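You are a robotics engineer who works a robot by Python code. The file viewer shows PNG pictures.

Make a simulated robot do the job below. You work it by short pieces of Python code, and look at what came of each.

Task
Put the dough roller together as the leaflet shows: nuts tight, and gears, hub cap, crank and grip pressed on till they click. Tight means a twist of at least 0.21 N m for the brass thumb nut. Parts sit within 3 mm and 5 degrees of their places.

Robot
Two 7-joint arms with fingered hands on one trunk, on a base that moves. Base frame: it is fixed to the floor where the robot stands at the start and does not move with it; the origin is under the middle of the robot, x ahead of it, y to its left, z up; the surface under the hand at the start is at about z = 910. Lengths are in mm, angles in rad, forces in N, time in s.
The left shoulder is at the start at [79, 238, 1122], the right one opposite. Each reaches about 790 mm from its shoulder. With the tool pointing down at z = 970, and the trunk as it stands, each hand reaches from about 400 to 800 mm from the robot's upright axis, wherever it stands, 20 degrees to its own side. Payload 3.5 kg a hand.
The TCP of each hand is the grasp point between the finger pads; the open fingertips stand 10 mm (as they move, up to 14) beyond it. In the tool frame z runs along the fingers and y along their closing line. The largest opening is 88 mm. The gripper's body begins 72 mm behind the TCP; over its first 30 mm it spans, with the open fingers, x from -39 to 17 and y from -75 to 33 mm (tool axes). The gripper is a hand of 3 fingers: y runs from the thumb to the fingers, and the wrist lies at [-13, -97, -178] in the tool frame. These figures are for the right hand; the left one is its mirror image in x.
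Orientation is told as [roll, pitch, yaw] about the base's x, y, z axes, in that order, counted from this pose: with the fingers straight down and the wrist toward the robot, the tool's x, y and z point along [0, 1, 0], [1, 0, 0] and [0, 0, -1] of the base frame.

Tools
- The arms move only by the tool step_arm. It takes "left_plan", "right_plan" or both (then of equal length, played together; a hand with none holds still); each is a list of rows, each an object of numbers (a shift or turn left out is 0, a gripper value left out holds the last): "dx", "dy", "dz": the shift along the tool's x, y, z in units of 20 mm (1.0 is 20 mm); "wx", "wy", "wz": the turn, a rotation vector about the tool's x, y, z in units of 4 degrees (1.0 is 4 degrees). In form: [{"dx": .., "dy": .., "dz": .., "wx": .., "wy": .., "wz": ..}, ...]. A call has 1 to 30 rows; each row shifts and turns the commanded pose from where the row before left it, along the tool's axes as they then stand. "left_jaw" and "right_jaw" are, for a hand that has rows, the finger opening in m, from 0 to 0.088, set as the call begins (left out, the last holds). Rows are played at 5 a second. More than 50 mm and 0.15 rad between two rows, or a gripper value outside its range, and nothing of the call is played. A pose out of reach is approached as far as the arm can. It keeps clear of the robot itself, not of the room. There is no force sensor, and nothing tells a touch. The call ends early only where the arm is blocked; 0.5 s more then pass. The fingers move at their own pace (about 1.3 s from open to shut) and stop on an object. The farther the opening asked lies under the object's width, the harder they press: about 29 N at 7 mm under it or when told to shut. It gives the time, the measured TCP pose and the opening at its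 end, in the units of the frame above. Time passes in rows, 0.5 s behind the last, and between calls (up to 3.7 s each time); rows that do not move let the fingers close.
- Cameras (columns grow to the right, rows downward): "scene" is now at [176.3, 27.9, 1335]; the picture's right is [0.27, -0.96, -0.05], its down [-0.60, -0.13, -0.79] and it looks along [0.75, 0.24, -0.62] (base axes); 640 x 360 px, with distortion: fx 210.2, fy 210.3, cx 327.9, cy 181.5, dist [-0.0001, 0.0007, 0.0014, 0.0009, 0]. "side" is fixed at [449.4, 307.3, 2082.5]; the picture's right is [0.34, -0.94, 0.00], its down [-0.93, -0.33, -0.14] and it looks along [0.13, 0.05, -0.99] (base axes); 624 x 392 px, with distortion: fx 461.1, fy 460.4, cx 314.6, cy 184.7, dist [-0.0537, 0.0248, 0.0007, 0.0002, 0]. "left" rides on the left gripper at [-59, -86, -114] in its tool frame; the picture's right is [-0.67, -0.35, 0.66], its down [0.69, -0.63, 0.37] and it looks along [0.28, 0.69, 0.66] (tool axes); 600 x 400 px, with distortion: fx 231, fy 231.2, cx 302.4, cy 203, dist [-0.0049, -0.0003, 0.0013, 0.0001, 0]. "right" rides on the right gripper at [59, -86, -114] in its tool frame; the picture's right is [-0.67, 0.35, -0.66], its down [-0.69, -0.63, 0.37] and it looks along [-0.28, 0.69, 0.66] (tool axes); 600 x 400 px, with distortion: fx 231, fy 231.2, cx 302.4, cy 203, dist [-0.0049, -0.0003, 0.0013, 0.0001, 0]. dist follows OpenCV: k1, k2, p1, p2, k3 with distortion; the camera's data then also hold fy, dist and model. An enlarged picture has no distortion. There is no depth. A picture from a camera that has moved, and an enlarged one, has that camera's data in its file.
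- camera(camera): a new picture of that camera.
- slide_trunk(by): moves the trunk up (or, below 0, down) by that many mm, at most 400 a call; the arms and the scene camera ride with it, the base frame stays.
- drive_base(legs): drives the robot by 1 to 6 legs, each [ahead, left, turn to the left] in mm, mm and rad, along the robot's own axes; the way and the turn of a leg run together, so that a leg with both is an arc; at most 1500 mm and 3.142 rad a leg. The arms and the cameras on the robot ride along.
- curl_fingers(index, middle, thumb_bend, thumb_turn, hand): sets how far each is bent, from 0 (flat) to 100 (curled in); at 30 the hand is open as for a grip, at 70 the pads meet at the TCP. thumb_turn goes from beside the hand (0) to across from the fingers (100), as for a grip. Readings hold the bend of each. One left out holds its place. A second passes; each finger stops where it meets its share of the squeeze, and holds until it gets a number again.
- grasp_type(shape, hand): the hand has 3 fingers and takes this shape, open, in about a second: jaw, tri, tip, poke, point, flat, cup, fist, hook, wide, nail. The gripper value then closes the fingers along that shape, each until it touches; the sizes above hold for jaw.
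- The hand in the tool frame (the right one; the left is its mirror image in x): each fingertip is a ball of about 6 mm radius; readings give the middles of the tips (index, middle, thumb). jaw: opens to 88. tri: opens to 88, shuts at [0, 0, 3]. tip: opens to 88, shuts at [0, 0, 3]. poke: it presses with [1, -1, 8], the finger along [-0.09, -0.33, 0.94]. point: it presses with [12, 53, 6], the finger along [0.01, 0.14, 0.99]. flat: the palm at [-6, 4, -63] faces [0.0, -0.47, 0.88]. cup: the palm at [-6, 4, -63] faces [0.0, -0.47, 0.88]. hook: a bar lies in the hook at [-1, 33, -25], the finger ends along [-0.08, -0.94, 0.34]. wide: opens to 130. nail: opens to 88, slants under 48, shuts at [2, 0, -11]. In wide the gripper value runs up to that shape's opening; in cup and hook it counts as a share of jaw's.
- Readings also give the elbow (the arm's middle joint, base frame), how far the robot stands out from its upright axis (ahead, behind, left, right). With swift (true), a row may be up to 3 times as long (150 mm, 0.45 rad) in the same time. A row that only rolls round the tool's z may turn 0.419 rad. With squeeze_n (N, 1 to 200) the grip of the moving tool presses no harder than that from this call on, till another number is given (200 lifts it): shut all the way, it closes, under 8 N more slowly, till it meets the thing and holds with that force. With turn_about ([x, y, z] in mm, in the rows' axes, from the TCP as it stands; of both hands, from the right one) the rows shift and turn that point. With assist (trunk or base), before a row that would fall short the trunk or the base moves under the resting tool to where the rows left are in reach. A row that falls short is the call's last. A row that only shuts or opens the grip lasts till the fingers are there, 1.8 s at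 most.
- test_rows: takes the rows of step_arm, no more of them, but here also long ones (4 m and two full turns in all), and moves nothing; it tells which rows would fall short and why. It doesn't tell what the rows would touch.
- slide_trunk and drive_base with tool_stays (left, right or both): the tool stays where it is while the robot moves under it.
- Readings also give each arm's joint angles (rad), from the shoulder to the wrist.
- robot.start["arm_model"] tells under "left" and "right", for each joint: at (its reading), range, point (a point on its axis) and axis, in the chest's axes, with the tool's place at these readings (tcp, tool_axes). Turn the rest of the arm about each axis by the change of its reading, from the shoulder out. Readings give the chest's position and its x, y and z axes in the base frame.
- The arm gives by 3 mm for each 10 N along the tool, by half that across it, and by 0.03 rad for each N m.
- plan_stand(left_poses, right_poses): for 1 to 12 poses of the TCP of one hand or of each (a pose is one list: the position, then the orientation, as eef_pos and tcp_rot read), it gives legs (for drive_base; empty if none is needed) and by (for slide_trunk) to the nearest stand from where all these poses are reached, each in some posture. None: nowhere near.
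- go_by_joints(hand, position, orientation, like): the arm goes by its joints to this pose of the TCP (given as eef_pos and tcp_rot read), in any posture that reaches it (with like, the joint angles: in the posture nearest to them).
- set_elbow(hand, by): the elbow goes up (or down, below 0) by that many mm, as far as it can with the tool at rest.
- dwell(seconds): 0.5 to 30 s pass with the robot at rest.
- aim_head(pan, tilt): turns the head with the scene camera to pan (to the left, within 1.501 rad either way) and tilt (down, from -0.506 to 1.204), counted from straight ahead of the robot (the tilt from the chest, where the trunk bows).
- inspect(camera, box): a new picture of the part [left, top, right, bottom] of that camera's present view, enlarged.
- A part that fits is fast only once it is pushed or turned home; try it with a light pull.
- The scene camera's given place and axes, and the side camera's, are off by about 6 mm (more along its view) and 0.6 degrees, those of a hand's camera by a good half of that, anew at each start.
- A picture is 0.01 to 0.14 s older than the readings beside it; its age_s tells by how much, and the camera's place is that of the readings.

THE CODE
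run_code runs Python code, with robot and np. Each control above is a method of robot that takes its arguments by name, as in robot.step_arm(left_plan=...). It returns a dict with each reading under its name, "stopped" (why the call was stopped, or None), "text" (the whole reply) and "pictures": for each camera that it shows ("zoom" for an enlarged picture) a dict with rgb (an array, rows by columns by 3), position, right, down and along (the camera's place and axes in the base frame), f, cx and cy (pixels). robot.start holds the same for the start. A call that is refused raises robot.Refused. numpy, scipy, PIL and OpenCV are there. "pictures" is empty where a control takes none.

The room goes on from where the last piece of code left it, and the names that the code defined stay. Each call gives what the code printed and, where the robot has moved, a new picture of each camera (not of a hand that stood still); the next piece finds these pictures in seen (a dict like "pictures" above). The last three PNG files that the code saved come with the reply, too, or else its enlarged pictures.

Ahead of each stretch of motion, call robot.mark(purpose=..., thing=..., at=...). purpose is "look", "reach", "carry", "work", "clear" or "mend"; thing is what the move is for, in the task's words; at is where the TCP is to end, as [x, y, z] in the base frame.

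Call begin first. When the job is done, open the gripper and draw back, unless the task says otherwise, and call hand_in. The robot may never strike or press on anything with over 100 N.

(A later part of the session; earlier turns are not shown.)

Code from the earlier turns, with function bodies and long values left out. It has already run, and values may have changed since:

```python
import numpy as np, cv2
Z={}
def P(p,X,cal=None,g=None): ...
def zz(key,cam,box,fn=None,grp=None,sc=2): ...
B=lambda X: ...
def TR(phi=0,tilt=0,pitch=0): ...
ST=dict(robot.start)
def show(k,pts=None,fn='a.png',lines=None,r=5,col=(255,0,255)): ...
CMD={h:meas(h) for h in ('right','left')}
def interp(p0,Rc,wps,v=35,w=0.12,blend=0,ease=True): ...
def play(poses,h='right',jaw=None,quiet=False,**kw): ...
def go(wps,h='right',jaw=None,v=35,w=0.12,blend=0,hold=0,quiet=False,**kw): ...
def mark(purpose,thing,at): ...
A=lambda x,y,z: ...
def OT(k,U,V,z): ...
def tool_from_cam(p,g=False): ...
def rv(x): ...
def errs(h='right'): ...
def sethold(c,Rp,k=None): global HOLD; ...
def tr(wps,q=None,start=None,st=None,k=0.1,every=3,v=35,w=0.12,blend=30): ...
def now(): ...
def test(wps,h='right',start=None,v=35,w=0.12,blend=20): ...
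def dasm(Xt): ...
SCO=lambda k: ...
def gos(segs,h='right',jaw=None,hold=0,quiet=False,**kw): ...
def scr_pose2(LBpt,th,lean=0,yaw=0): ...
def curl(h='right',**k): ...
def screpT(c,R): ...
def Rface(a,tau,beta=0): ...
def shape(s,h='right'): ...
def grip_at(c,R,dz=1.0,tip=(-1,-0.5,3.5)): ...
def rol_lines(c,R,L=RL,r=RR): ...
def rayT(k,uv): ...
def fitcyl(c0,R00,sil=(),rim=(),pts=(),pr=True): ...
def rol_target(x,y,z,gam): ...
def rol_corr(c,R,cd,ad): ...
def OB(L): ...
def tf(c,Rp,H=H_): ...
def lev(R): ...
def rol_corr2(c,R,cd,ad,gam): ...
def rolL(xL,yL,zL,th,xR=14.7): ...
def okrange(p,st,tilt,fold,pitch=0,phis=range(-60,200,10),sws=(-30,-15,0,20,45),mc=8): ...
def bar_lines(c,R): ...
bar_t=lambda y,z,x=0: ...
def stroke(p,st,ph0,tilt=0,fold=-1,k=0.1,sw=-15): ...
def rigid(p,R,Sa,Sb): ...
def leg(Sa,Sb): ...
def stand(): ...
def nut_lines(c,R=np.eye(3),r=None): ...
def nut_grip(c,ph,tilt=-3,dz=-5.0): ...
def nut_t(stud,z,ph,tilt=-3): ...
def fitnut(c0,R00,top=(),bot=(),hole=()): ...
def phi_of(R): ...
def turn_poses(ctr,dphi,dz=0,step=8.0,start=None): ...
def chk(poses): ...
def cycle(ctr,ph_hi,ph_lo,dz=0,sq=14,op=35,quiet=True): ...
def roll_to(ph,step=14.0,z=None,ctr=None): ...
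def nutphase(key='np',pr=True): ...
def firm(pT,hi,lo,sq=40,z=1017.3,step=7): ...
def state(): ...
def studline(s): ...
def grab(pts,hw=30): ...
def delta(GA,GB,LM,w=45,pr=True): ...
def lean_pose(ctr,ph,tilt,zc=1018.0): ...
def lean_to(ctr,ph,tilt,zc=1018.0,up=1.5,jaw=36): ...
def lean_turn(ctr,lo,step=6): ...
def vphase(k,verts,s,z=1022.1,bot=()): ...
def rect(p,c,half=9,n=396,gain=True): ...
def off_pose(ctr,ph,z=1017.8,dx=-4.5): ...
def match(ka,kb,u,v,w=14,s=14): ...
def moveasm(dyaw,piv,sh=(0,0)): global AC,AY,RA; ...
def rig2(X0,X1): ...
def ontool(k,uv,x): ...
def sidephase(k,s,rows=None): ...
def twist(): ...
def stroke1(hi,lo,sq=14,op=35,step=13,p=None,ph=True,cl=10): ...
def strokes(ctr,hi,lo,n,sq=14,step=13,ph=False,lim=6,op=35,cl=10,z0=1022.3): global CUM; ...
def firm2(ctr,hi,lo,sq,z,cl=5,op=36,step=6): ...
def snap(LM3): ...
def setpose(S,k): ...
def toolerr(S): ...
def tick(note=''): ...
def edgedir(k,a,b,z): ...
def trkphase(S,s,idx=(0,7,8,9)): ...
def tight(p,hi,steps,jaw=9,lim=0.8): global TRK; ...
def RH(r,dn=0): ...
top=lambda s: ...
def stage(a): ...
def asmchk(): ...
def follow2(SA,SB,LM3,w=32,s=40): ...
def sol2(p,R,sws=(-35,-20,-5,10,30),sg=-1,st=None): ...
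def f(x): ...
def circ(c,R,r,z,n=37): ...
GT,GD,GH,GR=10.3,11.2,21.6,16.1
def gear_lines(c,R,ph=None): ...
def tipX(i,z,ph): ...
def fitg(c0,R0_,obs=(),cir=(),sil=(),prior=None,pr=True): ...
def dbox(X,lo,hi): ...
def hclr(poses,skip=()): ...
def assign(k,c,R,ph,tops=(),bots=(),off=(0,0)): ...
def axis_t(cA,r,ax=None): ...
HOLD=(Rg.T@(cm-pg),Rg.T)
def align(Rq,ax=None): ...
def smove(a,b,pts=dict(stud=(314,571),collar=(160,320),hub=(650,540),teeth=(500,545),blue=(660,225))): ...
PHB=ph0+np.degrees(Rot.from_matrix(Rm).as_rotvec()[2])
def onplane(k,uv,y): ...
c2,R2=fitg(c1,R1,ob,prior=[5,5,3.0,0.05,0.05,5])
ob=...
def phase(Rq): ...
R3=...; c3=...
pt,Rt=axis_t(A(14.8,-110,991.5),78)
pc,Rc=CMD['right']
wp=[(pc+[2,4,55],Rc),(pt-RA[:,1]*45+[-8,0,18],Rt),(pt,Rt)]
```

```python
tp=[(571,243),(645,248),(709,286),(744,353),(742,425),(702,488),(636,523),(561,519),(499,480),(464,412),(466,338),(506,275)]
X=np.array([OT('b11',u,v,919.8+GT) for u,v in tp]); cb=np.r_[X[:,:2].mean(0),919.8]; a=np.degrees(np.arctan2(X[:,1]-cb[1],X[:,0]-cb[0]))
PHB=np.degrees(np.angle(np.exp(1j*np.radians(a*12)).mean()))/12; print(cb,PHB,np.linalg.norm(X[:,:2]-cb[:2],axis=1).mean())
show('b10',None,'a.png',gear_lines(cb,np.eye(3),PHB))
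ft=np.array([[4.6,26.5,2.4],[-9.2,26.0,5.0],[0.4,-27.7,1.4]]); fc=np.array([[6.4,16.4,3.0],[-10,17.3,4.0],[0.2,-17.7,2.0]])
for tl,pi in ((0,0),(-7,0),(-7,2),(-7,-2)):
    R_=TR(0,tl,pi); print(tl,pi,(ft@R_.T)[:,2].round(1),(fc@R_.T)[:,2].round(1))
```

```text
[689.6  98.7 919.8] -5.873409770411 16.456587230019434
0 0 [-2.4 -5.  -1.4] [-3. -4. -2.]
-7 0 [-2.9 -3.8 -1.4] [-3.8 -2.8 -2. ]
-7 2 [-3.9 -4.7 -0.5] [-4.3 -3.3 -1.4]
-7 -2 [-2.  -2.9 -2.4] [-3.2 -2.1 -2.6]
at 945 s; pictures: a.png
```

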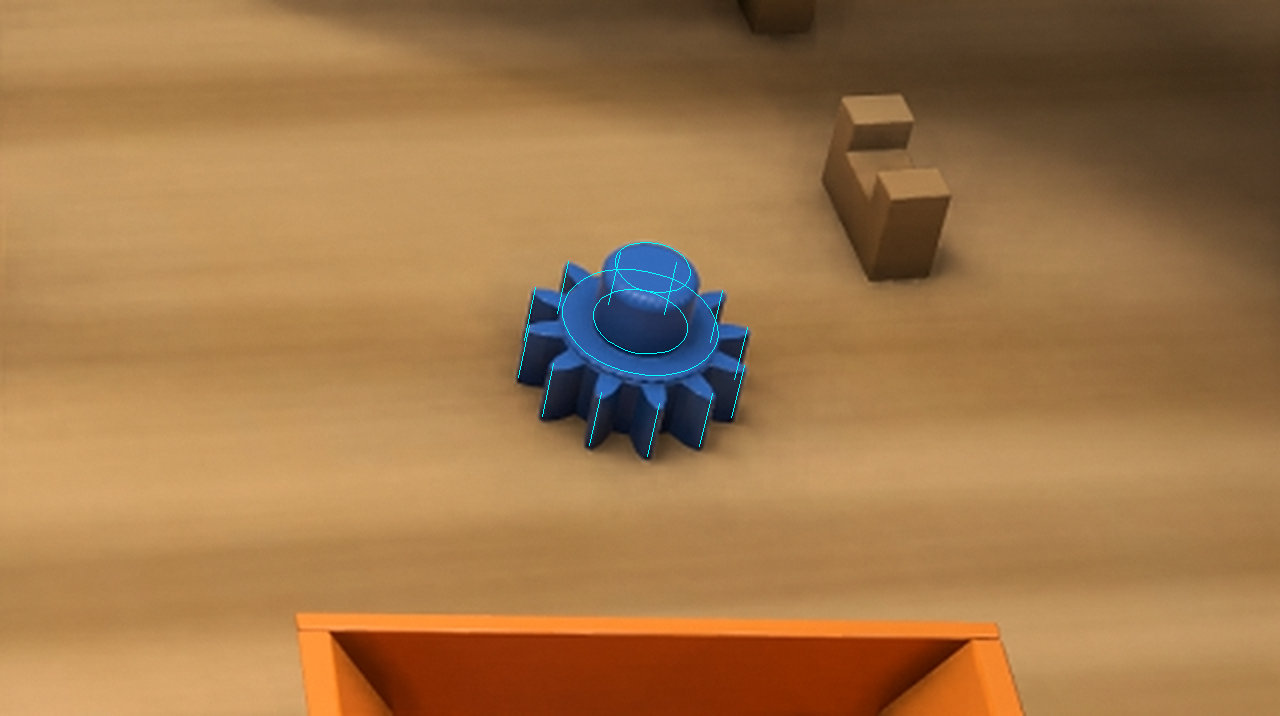

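```python
pc,Rc=CMD['right']
for d in (15,45,75):
    ph_=PHB+d+2; Rg_=TR(ph_,-6,-2); pg_=cb+[0,0,6.8]-Rg_@np.array([-1.2,0,2.8])
    w_=[(pc-RA[:,1]*30+[-8,0,16],Rc),(pg_+[6,6,60],Rg_),(pg_+[0,0,28],Rg_)]
    print('phi',ph_); q_=tr(w_,k=0.0,every=5); hclr(interp(*CMD['right'],w_+[(pg_,Rg_)],v=35,w=0.12,blend=25))
    H=(Rg_.T@(cb-pg_),Rg_.T); HOLD=H; pt,Rt=axis_t(A(14.8,-110,991.5),78)
    w2=[(pg_+[2,2,55],Rg_),(pt-RA[:,1]*40+[-8,0,18],Rt),(pt,Rt)]
    tr(w2,q=q_,start=w_[-1],k=0.0,every=0)
```

```text
phi 11.126590229588999
   0 [812. 218. 998.] [0.33, 1.3, 0.08, 1.49, 2.21, -1.22, 2.46] e 0.0 sw -20 elb [ 506.  -90. 1043.] clr 43
   5 [ 780.  180. 1002.] [0.26, 1.43, 0.16, 1.54, 2.23, -1.46, 2.18] e 0.0 sw -16 elb [ 499. -107. 1078.] clr 78
   10 [751. 155. 998.] [0.18, 1.51, 0.23, 1.68, 2.08, -1.6, 1.91] e 0.0 sw -12 elb [ 491. -117. 1103.] clr 103
   15 [722. 129. 993.] [0.01, 1.51, 0.41, 1.93, 1.85, -1.72, 1.68] e 0.0 sw -11 elb [ 476. -131. 1106.] clr 106
   20 [692. 103. 974.] [-0.14, 1.37, 0.54, 2.22, 1.53, -1.81, 1.4] e 0.0 sw -16 elb [ 448. -147. 1067.] clr 67
   21 [689. 100. 957.] [-0.16, 1.32, 0.52, 2.23, 1.47, -1.79, 1.38] e 0.0 sw -16 elb [ 441. -149. 1054.] clr 54
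   maxerr 0.0 maxstep 0.08 minclr 43
{'board': 16, 'table': 26, 'hopper': 25, 'grip': 177, 'crank': 152, 'crad': 16, 'crad2': 38, 'crad1': 63, 'asm': 54, 'plate': 55, 'wall': 70}
   21 [819. 234. 992.] [0.51, 1.31, -0.09, 1.35, 2.32, -1.34, 2.36] e 0.0 sw -19 elb [ 527.  -68. 1053.] clr 48
   maxerr 0.0 maxstep 0.09 minclr 48
phi 41.126590229589
   0 [812. 218. 998.] [0.34, 1.3, 0.08, 1.49, 2.21, -1.22, 2.46] e 0.0 sw -20 elb [ 506.  -90. 1043.] clr 43
   5 [ 783.  183. 1003.] [0.27, 1.35, 0.2, 1.49, 2.25, -1.46, 2.07] e 0.0 sw -21 elb [ 498. -103. 1056.] clr 56
   10 [758. 161. 999.] [0.23, 1.37, 0.29, 1.57, 2.17, -1.62, 1.68] e 0.0 sw -22 elb [ 494. -108. 1062.] clr 62
   15 [733. 139. 995.] [0.15, 1.34, 0.43, 1.74, 2.02, -1.72, 1.31] e 0.0 sw -25 elb [ 482. -118. 1055.] clr 55
   20 [707. 117. 991.] [0.04, 1.23, 0.59, 1.98, 1.86, -1.8, 0.91] e 0.0 sw -31 elb [ 461. -126. 1028.] clr 28
   24 [689. 100. 957.] [-0.04, 1.04, 0.66, 2.14, 1.7, -1.81, 0.61] e 0.0 sw -37 elb [ 427. -126.  977.] clr -23
   maxerr 0.0 maxstep 0.1 minclr -23
{'board': 16, 'table': 26, 'hopper': 32, 'grip': 152, 'crank': 132, 'crad': 16, 'crad2': 37, 'crad1': 62, 'asm': 54, 'plate': 55, 'wall': 70}
   23 [819. 234. 992.] [0.51, 1.31, -0.09, 1.35, 2.32, -1.34, 2.36] e 0.0 sw -19 elb [ 527.  -68. 1052.] clr 48
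   maxerr 0.0 maxstep 0.1 minclr -9
phi 71.126590229589
   0 [812. 218. 998.] [0.34, 1.3, 0.08, 1.49, 2.21, -1.22, 2.46] e 0.0 sw -20 elb [ 506.  -90. 1043.] clr 43
   5 [ 786.  185. 1003.] [0.28, 1.28, 0.23, 1.45, 2.29, -1.46, 1.98] e 0.0 sw -25 elb [ 498.  -97. 1037.] clr 37
   10 [ 764.  166. 1000.] [0.3, 1.25, 0.31, 1.44, 2.28, -1.67, 1.51] e 0.0 sw -31 elb [ 500.  -92. 1031.] clr 31
   15 [741. 146. 996.] [0.3, 1.22, 0.41, 1.51, 2.24, -1.83, 1.07] e 0.0 sw -36 elb [ 498.  -91. 1024.] clr 24
   20 [719. 127. 993.] [0.25, 1.15, 0.54, 1.68, 2.19, -1.96, 0.67] e 0.0 sw -42 elb [ 487.  -93. 1007.] clr 7
   25 [696. 107. 988.] [0.19, 1.04, 0.69, 1.89, 2.16, -2.1, 0.25] e 0.0 sw -49 elb [468. -93. 976.] clr -24
   27 [688.  99. 957.] [0.15, 0.93, 0.72, 1.94, 2.1, -2.12, 0.15] e 0.0 sw -52 elb [449. -87. 947.] clr -53
   maxerr 0.0 maxstep 0.11 minclr -53
{'board': 16, 'table': 26, 'hopper': 50, 'grip': 133, 'crank': 116, 'crad': 16, 'crad2': 24, 'crad1': 54, 'asm': 54, 'plate': 55, 'wall': 70}
   26 [819. 234. 992.] [0.51, 1.31, -0.09, 1.35, 2.32, -1.34, 2.36] e 0.0 sw -19 elb [ 527.  -67. 1051.] clr 48
   maxerr 0.0 maxstep 0.11 minclr -40
at 945 s; pictures: none, as the robot has not moved
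```

```python
phb=PHB+15+2; Rg=TR(phb,-6,-2); pg=cb+[0,0,6.8]-Rg@np.array([-1.2,0,2.8])
wp=[(pc-RA[:,1]*30+[-8,0,16],Rc),(pg+[6,6,60],Rg),(pg+[0,0,26],Rg)]
test(wp)
mark('mend','blue gear',pg)
go(wp,blend=22,jaw=41)
zz('b13','right',[215,185,335,275]); show('b13',None,'a.png',gear_lines(cb,np.eye(3),PHB)); print(ST['right_fingertips'])
```

```text
22 rows: every row is in reach | hand clr 70
    k 0.0 e0.00 st0.09 c43 [-0.2, 1.3, 0.5, 2.2, 1.5, -1.8, 1.4]
    k 0.1 e0.00 st0.09 c44 [-0.2, 1.4, 0.5, 2.2, 1.5, -1.7, 1.4]
    k 0.3 e0.00 st0.09 c45 [-0.3, 1.4, 0.5, 2.2, 1.4, -1.7, 1.4]
t=949.4 right cmd [689.2 100.1 955.3] err [ 1.2 -2.7 -0.1] [-0.01, -0.08, 0.25] eeferr [-1.1 -2.1 -0.7] w 39.7 elb [ 435. -147. 1044.] q [-0.16, 1.29, 0.54, 2.23, 1.48, -1.81, 1.35] 
[[4.7, 25.7, 3.3], [-8.6, 26.0, 2.9], [-0.1, -26.6, 3.4]]
at 949 s; pictures: scene, right, side, a.png
```

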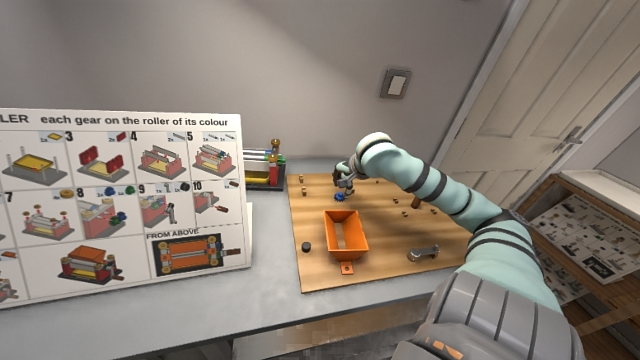

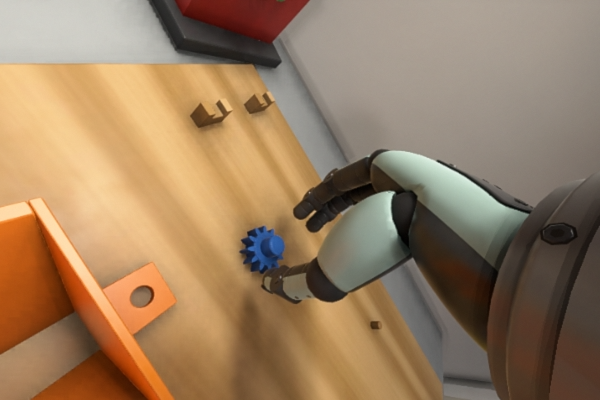

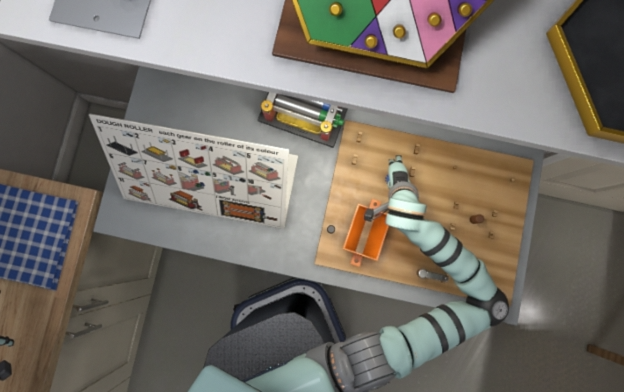

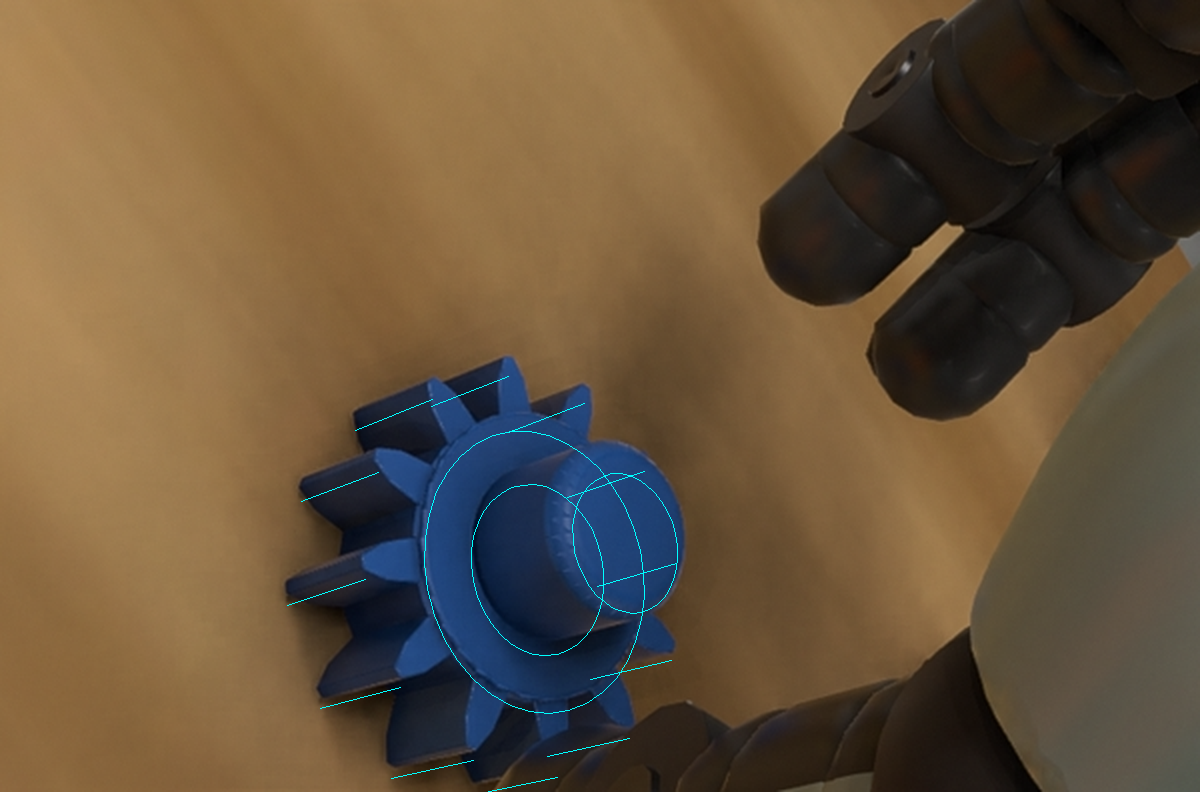

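```python
ob=assign('b13',cb,np.eye(3),PHB,[(431,380),(508,357),(584,385),(377,451),(362,561),(397,671),(471,749),(674,649),(632,722)],[(354,413),(299,484),(286,587),(319,693),(390,765)],off=(0,-17))
c1,R1=fitg(cb,np.eye(3),ob,prior=[5,5,2.0,0.05,0.05,5])
pn,Rn=now(); print('now',pn,'gear in tool',Rn.T@(c1-pn)); show('b13',None,'a.png',gear_lines(c1,R1,PHB))
zz('b14','scene',[320,165,370,215]); show('b14',{n:B(pn+Rn@np.array(x)) for n,x in zip('imt',[(4.7,26,3),(-9,26,3.5),(0,-27,2.5)])},'b.png',gear_lines(cb,np.eye(3),PHB))
```

```text
fit [688.7 100.5 922.2] [-0.02, -0.01, -0.1] sd [0.14, 0.07, 0.19, 0.05, 0.05, 0.09] res [ 0. -0.  0.  0.  2.  1. -0.  3.  1.  1.  2. -0.  1. -4. -0. -3. -1.  3. -0. -1. -1. -0. -3.  1. -2.  0. -1. -1. -0.  0.  1. -0. -0. -0.]
now [690.4  97.4 955.2] gear in tool [ 6.8 -2.3 32.4]
at 949 s; pictures: a.png, b.png
```

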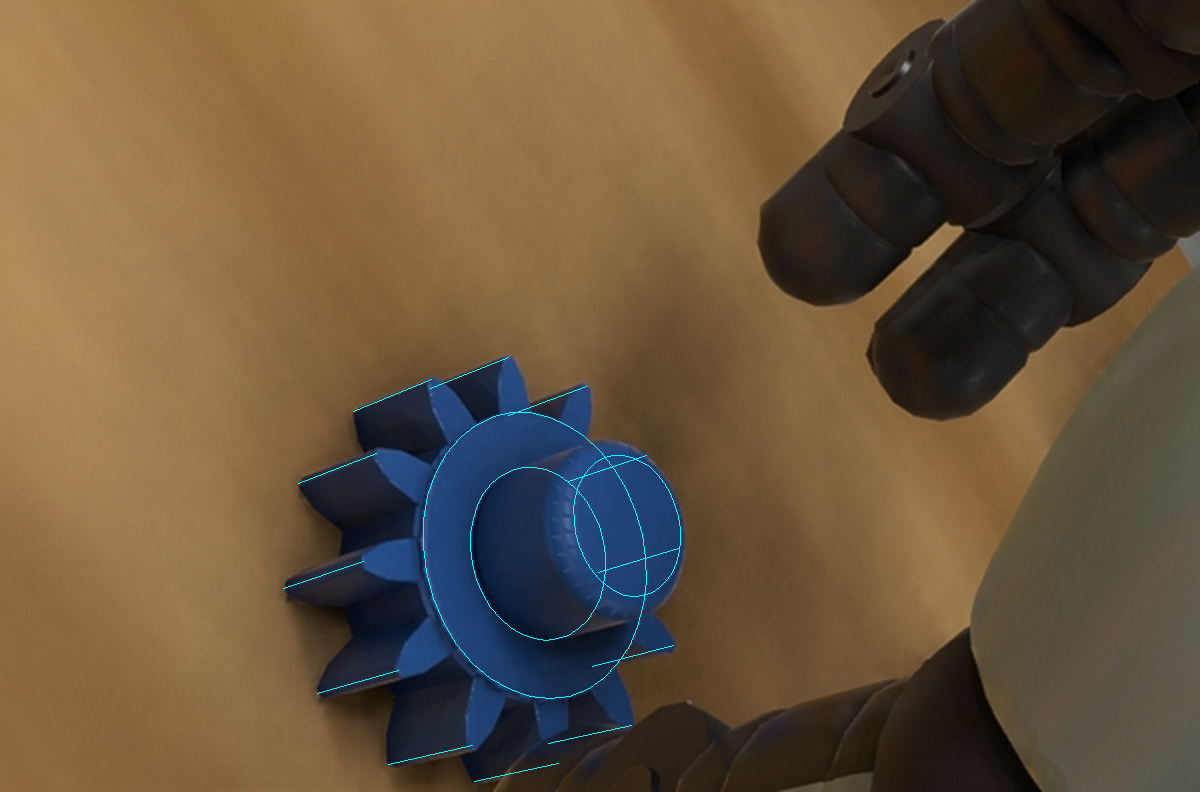

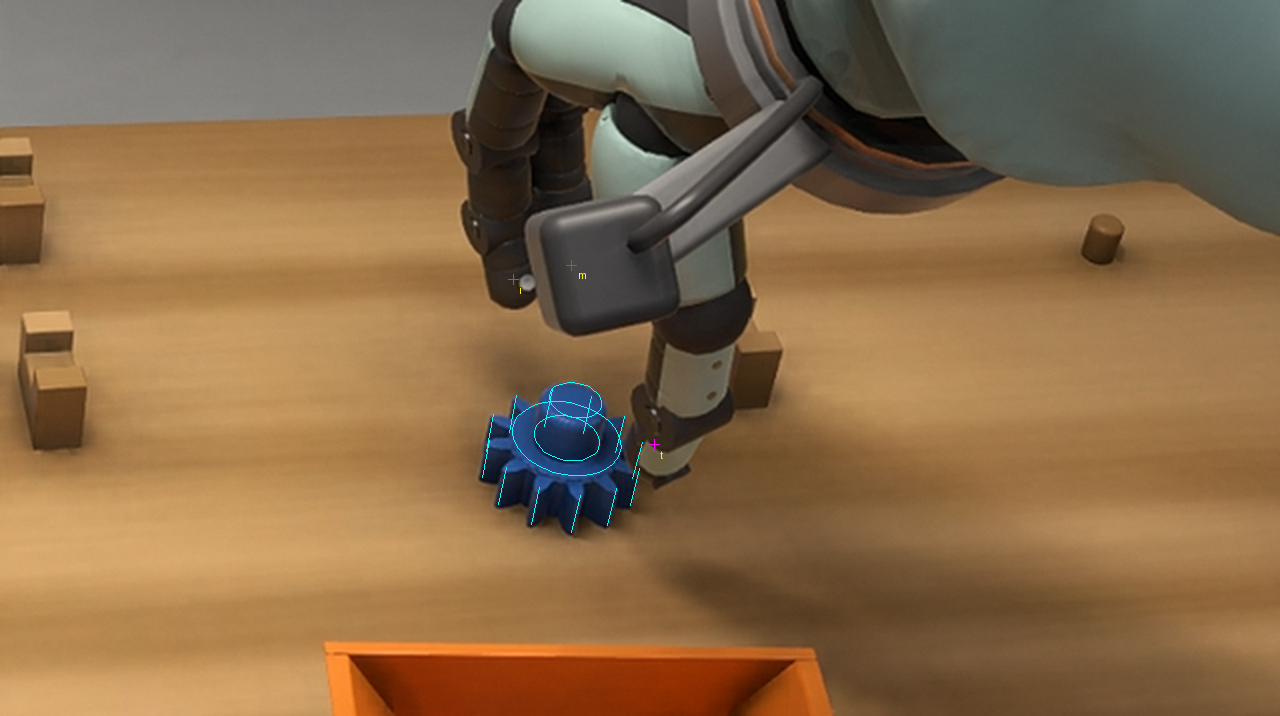

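```python
c1,R1=fitg(cb,np.eye(3),ob,prior=[5,5,0.02,0.05,0.05,5])
e,_=errs(); Rg=TR(phb,-2,-0.5)
pa=np.r_[c1[:2],919.8]+[0,0,5.6]-Rg@np.array([-1.3,-0.3,3.0]); print(pa)
pgc=pa-np.array([0.4,e[1],0.2])
go([(pgc+[0,0,14],Rg),(pgc,Rg)],v=11,blend=4)
zz('b15','right',[235,190,335,265]); show('b15',None,'a.png',gear_lines(c1,R1,PHB)); print(ST['right_fingertips'],now()[0])
zz('b16','scene',[320,172,365,212],'b.png')
```

```text
fit [690.4  99.7 919.8] [-0.02, -0.04, -0.1] sd [0.03, 0.03, 0.02, 0.05, 0.05, 0.1] res [ 0.  3. -1.  4. -1.  4.  0.  5.  2.  1.  2. -2.  0. -7. -4. -4. -4.  0.  1.  1.  1.  1. -0.  1. -0. -2. -1. -4.  0.  0.  1. -0. -1. -0.]
[690.4 101.2 928.4]
t=950.5 right cmd [690.  103.9 928.2] err [ 0.2 -1.4  0.5] [-0.03, -0.29, 0.41] eeferr [-0.1 -2.6 -0.5] w 39.6 elb [ 427. -143. 1023.] q [-0.16, 1.21, 0.5, 2.21, 1.43, -1.74, 1.3] 
[[4.7, 25.7, 3.3], [-8.6, 26.0, 2.9], [0.0, -27.9, 1.3]] [690.1 102.5 928.6]
at 951 s; pictures: scene, right, side, a.png, b.png
```

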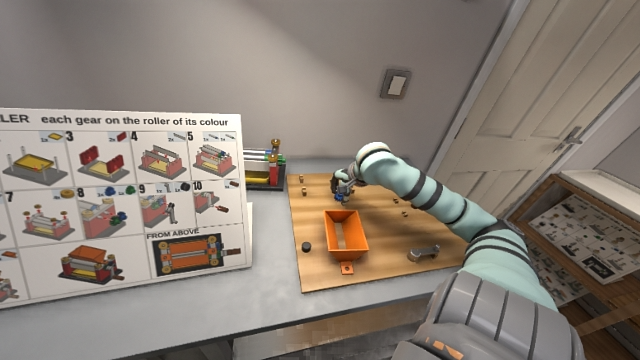

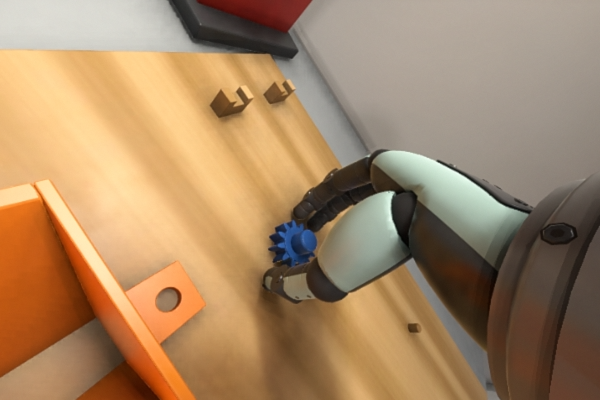

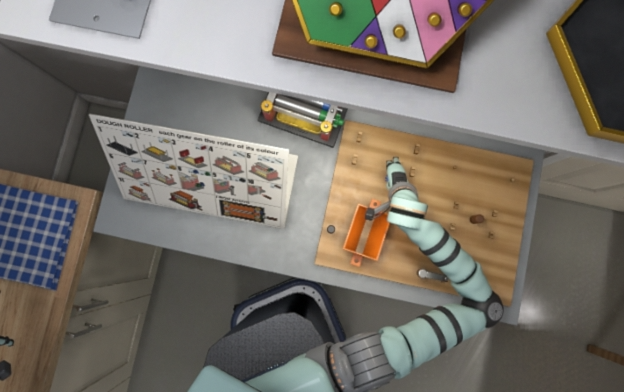

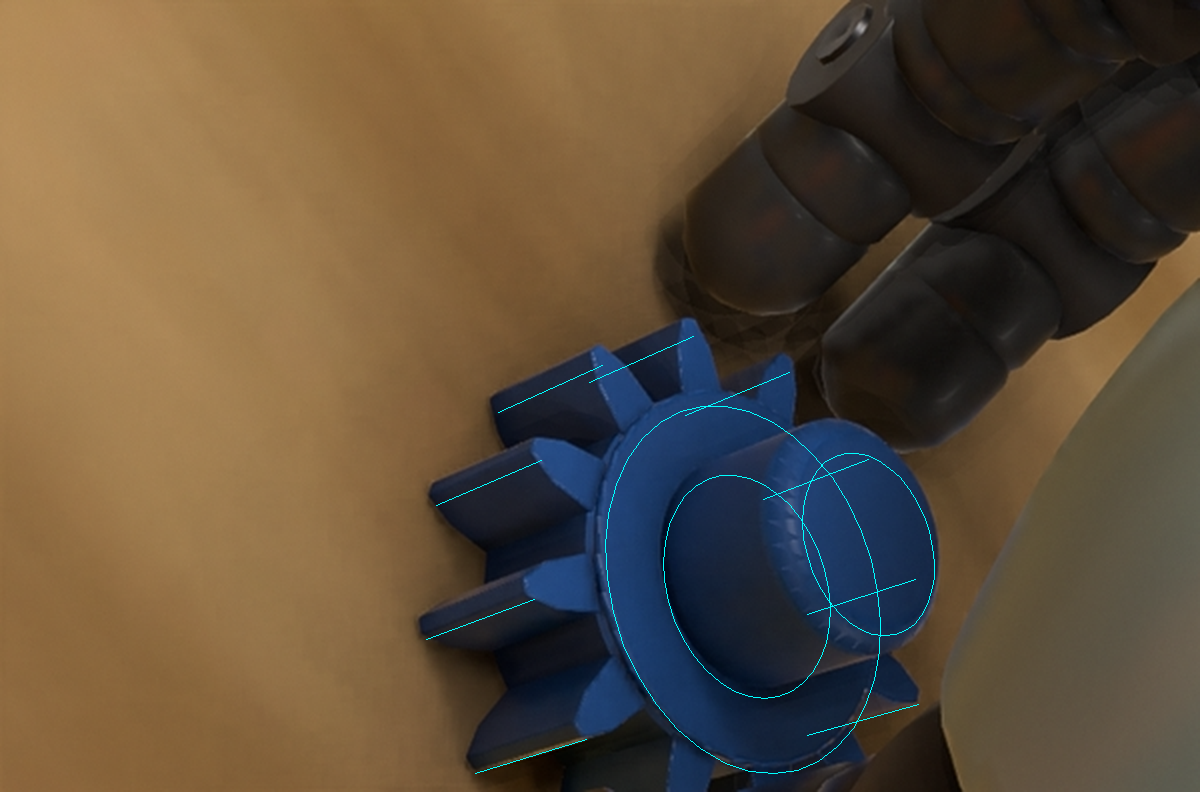

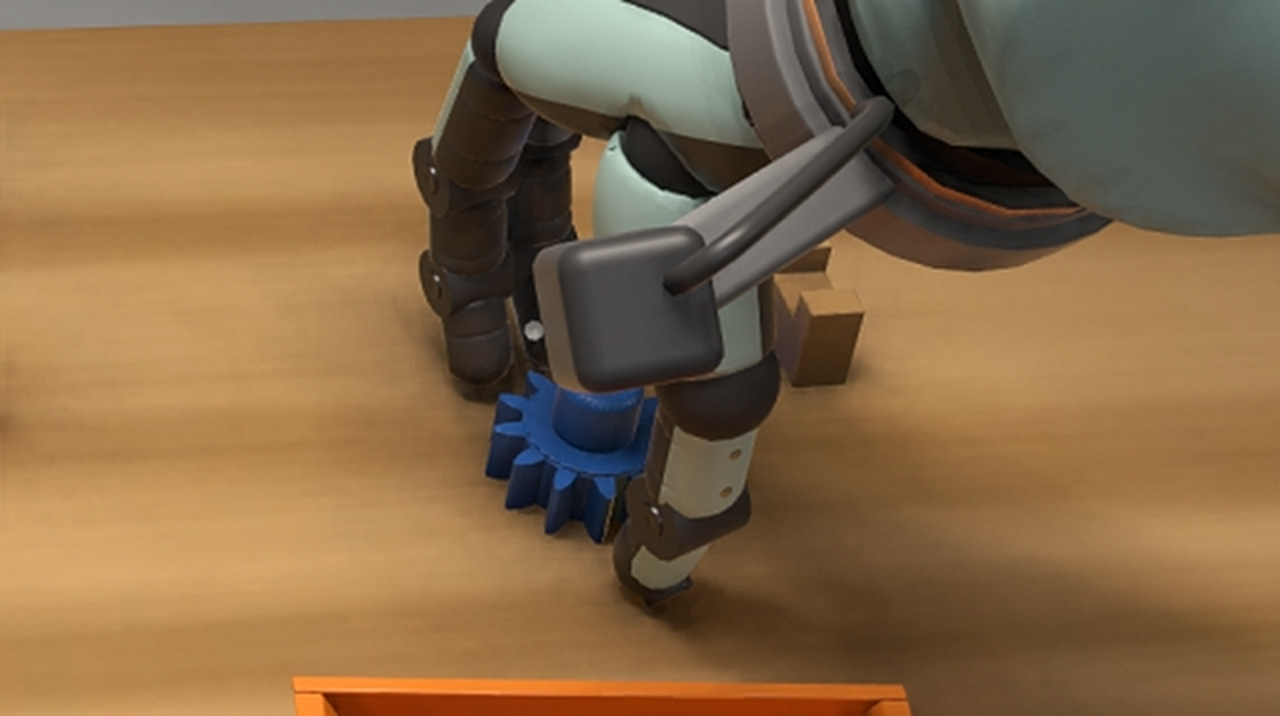

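```python
ob=assign('b15',c1,R1,PHB,[(596,347),(688,319),(786,355),(535,441),(525,584),(577,728),(917,697)],[(491,398),(430,490),(419,626),(468,764)],off=(-6,-15))
c2,R2=fitg(c1,R1,ob,prior=[5,5,3.0,0.05,0.05,5])
pn,Rn=tool_from_cam('b15',True); print('gear in tool',Rn.T@(c2-pn))
c2,R2=fitg(c1,R1,ob,prior=[5,5,0.02,0.05,0.05,5]); print('gear in tool',Rn.T@(c2-pn))
```

```text
fit [688.9 101.3 921.8] [-0.02, 0.01, -0.24] sd [0.14, 0.05, 0.16, 0.05, 0.05, 0.09] res [ 0.  1.  1.  0.  1.  2. -1.  2.  1.  0.  2. -0.  1. -2.  0. -1. -2. -0. -2. -0. -1. -1. -0.  0.  1. -0.  0. -0.]
gear in tool [-0.7 -1.5  6.9]
fit [690.5 100.6 919.9] [-0.01, -0.06, -0.21] sd [0.03, 0.02, 0.02, 0.05, 0.05, 0.09] res [-0.  4. -1.  4. -2.  5. -0.  4.  2. -1.  2. -4. -5. -5.  1.  1.  0.  1.  0. -2.  0. -5.  0.  0.  1. -0. -1. -0.]
gear in tool [-1.6 -0.1  8.8]
at 951 s; pictures: none, as the robot has not moved
```

```python
play([CMD['right']],jaw=8,squeeze_n=10); print(ST['right_fingertips'])
zz('b17','right',[235,190,335,265],'a.png')
pc,Rc=CMD['right']; mark('carry','blue gear',A(14.8,-95,991))
go([(pc+[0,0,12],Rc)],v=8); print(ST['right_fingertips'])
zz('b18','right',[235,190,335,265],'b.png')
```

```text
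t=951.8 right cmd [690.  103.9 928.2] err [ 1.1 -0.7  0.3] [-0.08, -0.22, 0.51] eeferr [-1.4 -2.2  0.6] w 24.3 elb [ 425. -143. 1024.] q [-0.15, 1.22, 0.49, 2.21, 1.43, -1.74, 1.3] 
[[4.5, 15.7, 3.6], [-9.6, 19.0, 3.0], [0.1, -18.8, 1.7]]
t=952.5 right cmd [690.  103.9 940.2] err [ 1.7 -0.8 -1.1] [-0.11, -0.3, 0.35] eeferr [-1.7 -1.  -0.7] w 24.3 elb [ 433. -145. 1034.] q [-0.16, 1.24, 0.52, 2.21, 1.47, -1.75, 1.32] 
[[4.5, 15.7, 3.6], [-9.5, 19.0, 2.6], [0.1, -18.8, 1.7]]
at 953 s; pictures: scene, right, side, a.png, b.png
```

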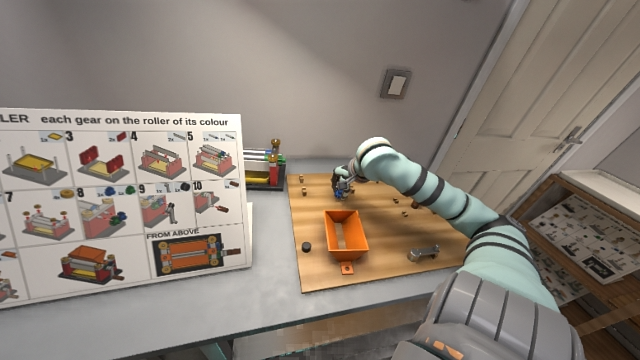

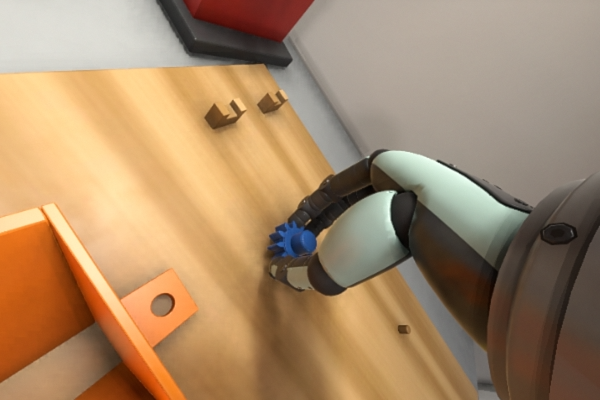

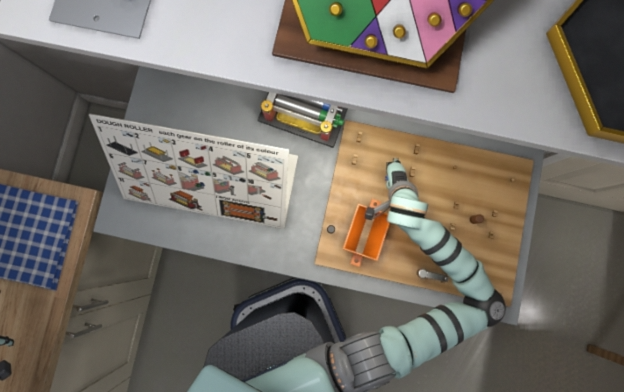

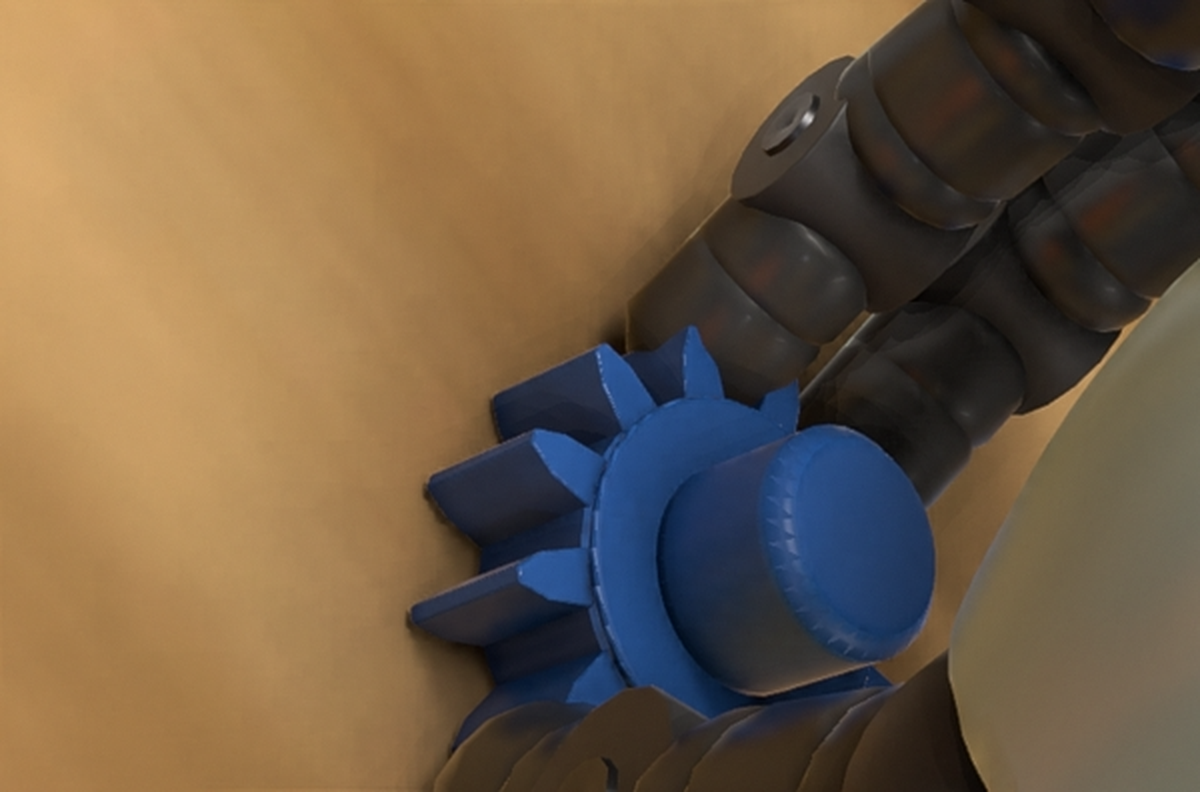

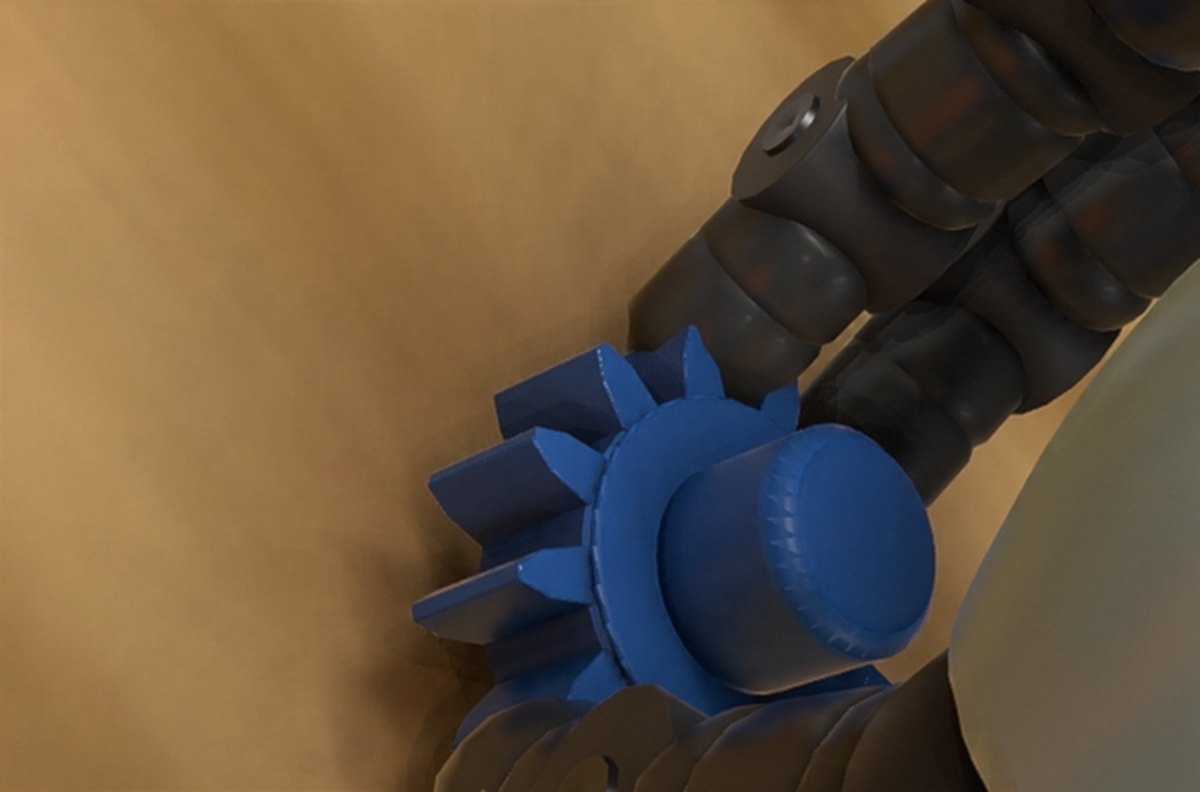

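```python
pn,Rn=tool_from_cam('b18',True); c0=pn+Rn@np.array([-1,-1.5,7])
obB=[((601,345),0,GT),((692,326),-1,GT),((535,429),1,GT),((519,568),2,GT),((495,397),0,0),((429,483),1,0),((413,611),2,0),((453,746),3,0),((797,381),-2,GT)]
Q=np.array([P(Z['b18'],B(c0+R2@tipX(i,GT,PHB))) for i in range(12)]); i0=int(np.argmin(np.linalg.norm(Q-(601,345),axis=1))); sg=1 if Q[(i0+1)%12][1]>Q[i0][1] else -1; print(i0,sg)
ob=[('b18',uv,tipX(i0+sg*i,z,PHB)) for uv,i,z in obB[:-1]]
cirB=[((594,560),11.3,GD),((610,447),11.3,GD),((700,398),11.3,GD),((628,680),11.3,GD),((658,560),6.85,GD),((700,662),6.85,GD)]
silB=[((740,454),6.85),((820,678),6.85)]
c3,R3=fitg(c0,R2,ob,cir=[('b18',)+c for c in cirB],sil=[('b18',)+s for s in silB],prior=[5,5,5,5,5,10])
show('b18',None,'a.png',gear_lines(c3,R3,PHB))
sethold(c3,R3@rv([0,0,PHB]),'b18'); print(HOLD[0],HOLD[1][:,2].round(3).tolist())
for r in (70,75,80,85): p_,R_=axis_t(A(14.8,-110,991),r); print(r,round(phase(R_@HOLD[1]),1))
```

```text
9 -1
fit [690.6 101.5 931.2] [-0.38, 0.83, -4.38] sd [0.2, 0.07, 0.23, 0.21, 0.21, 0.17] res [ 0.  1.  3.  2. -1.  3. -0. -1.  1. -0. -1. -2. -3.  0. -1.  4. -0. -5.  2. -5.  5.  3. -2.  5.  0. -0. -0. -0.  0. -0.]
[-1.  -1.4  7.9] [-0.034, 0.028, -0.999]
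70 28.0
75 23.0
80 18.0
85 13.0
at 953 s; pictures: a.png
```

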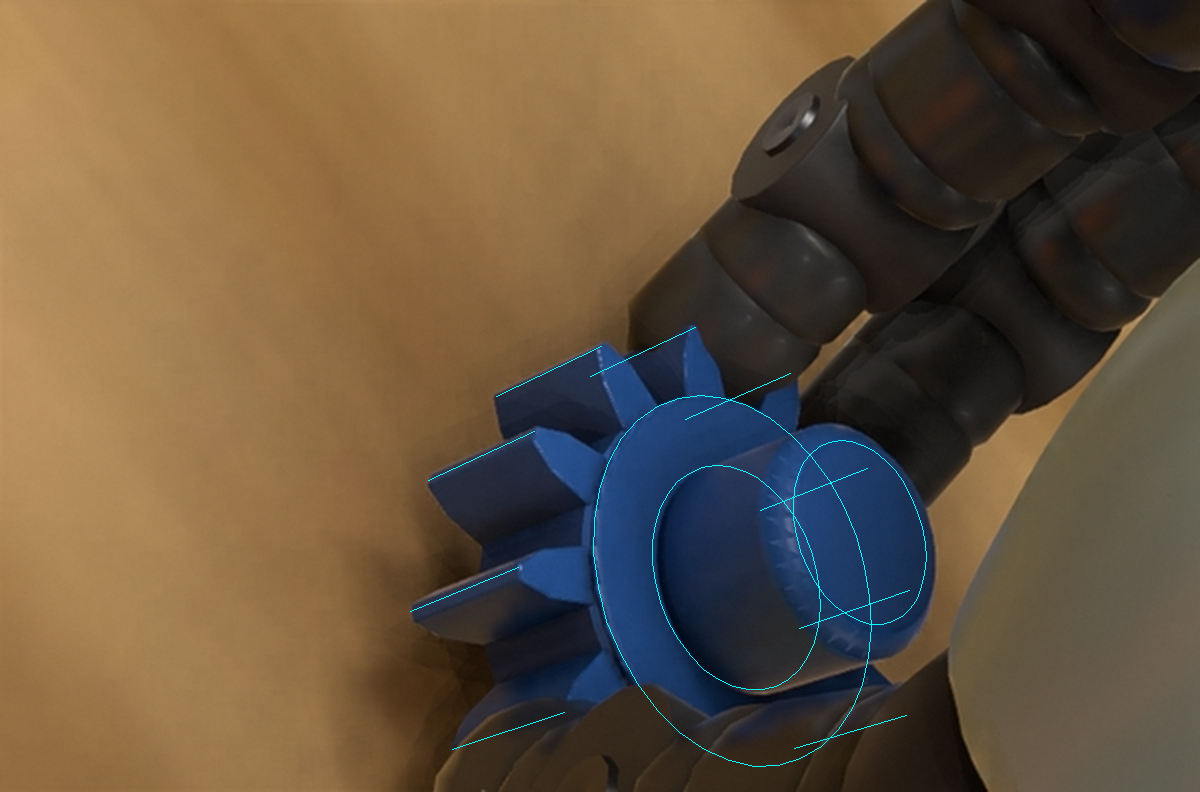

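```python
pt,Rt=axis_t(A(15.5,-109,991.5),77.5); pc,Rc=CMD['right']
wp=[(pc+[4,4,40],Rc),(pt-RA[:,1]*36+[-8,0,16],Rt),(pt,Rt)]
test(wp); hclr(interp(*CMD['right'],wp,v=35,w=0.12,blend=22))
go(wp,blend=22)
print(ST['right_fingertips'])
zz('b19','right',[235,190,335,265],'a.png')
zz('b20','right',[140,190,320,330],'b.png')
zz('b21','side',[315,95,365,130],'c.png')
```

```text
22 rows: every row is in reach | hand clr 56
    k 0.0 e0.00 st0.09 c39 [0.5, 1.3, -0.0, 1.4, 2.2, -1.3, 2.4]
    k 0.1 e0.00 st0.09 c49 [0.5, 1.3, -0.1, 1.4, 2.3, -1.2, 2.4]
    k 0.3 e0.00 st0.09 c53 [0.5, 1.3, -0.1, 1.4, 2.3, -1.2, 2.4]
{'board': 20, 'table': 30, 'hopper': 46, 'grip': 181, 'crank': 173, 'crad': 18, 'crad2': 56, 'crad1': 61, 'asm': 35, 'plate': 36, 'wall': 56}
t=957.4 right cmd [819.8 236.1 990.6] err [-1.4 -0.8 -1.8] [-0.36, -0.05, 0.15] eeferr [-3.7  0.3 -1. ] w 23.9 elb [ 516.  -77. 1045.] q [0.43, 1.3, -0.0, 1.44, 2.23, -1.26, 2.42] 
[[4.7, 15.2, 2.4], [-9.1, 17.6, 2.2], [-1.4, -18.8, 2.8]]
at 957 s; pictures: scene, right, side, a.png, b.png, c.png
```

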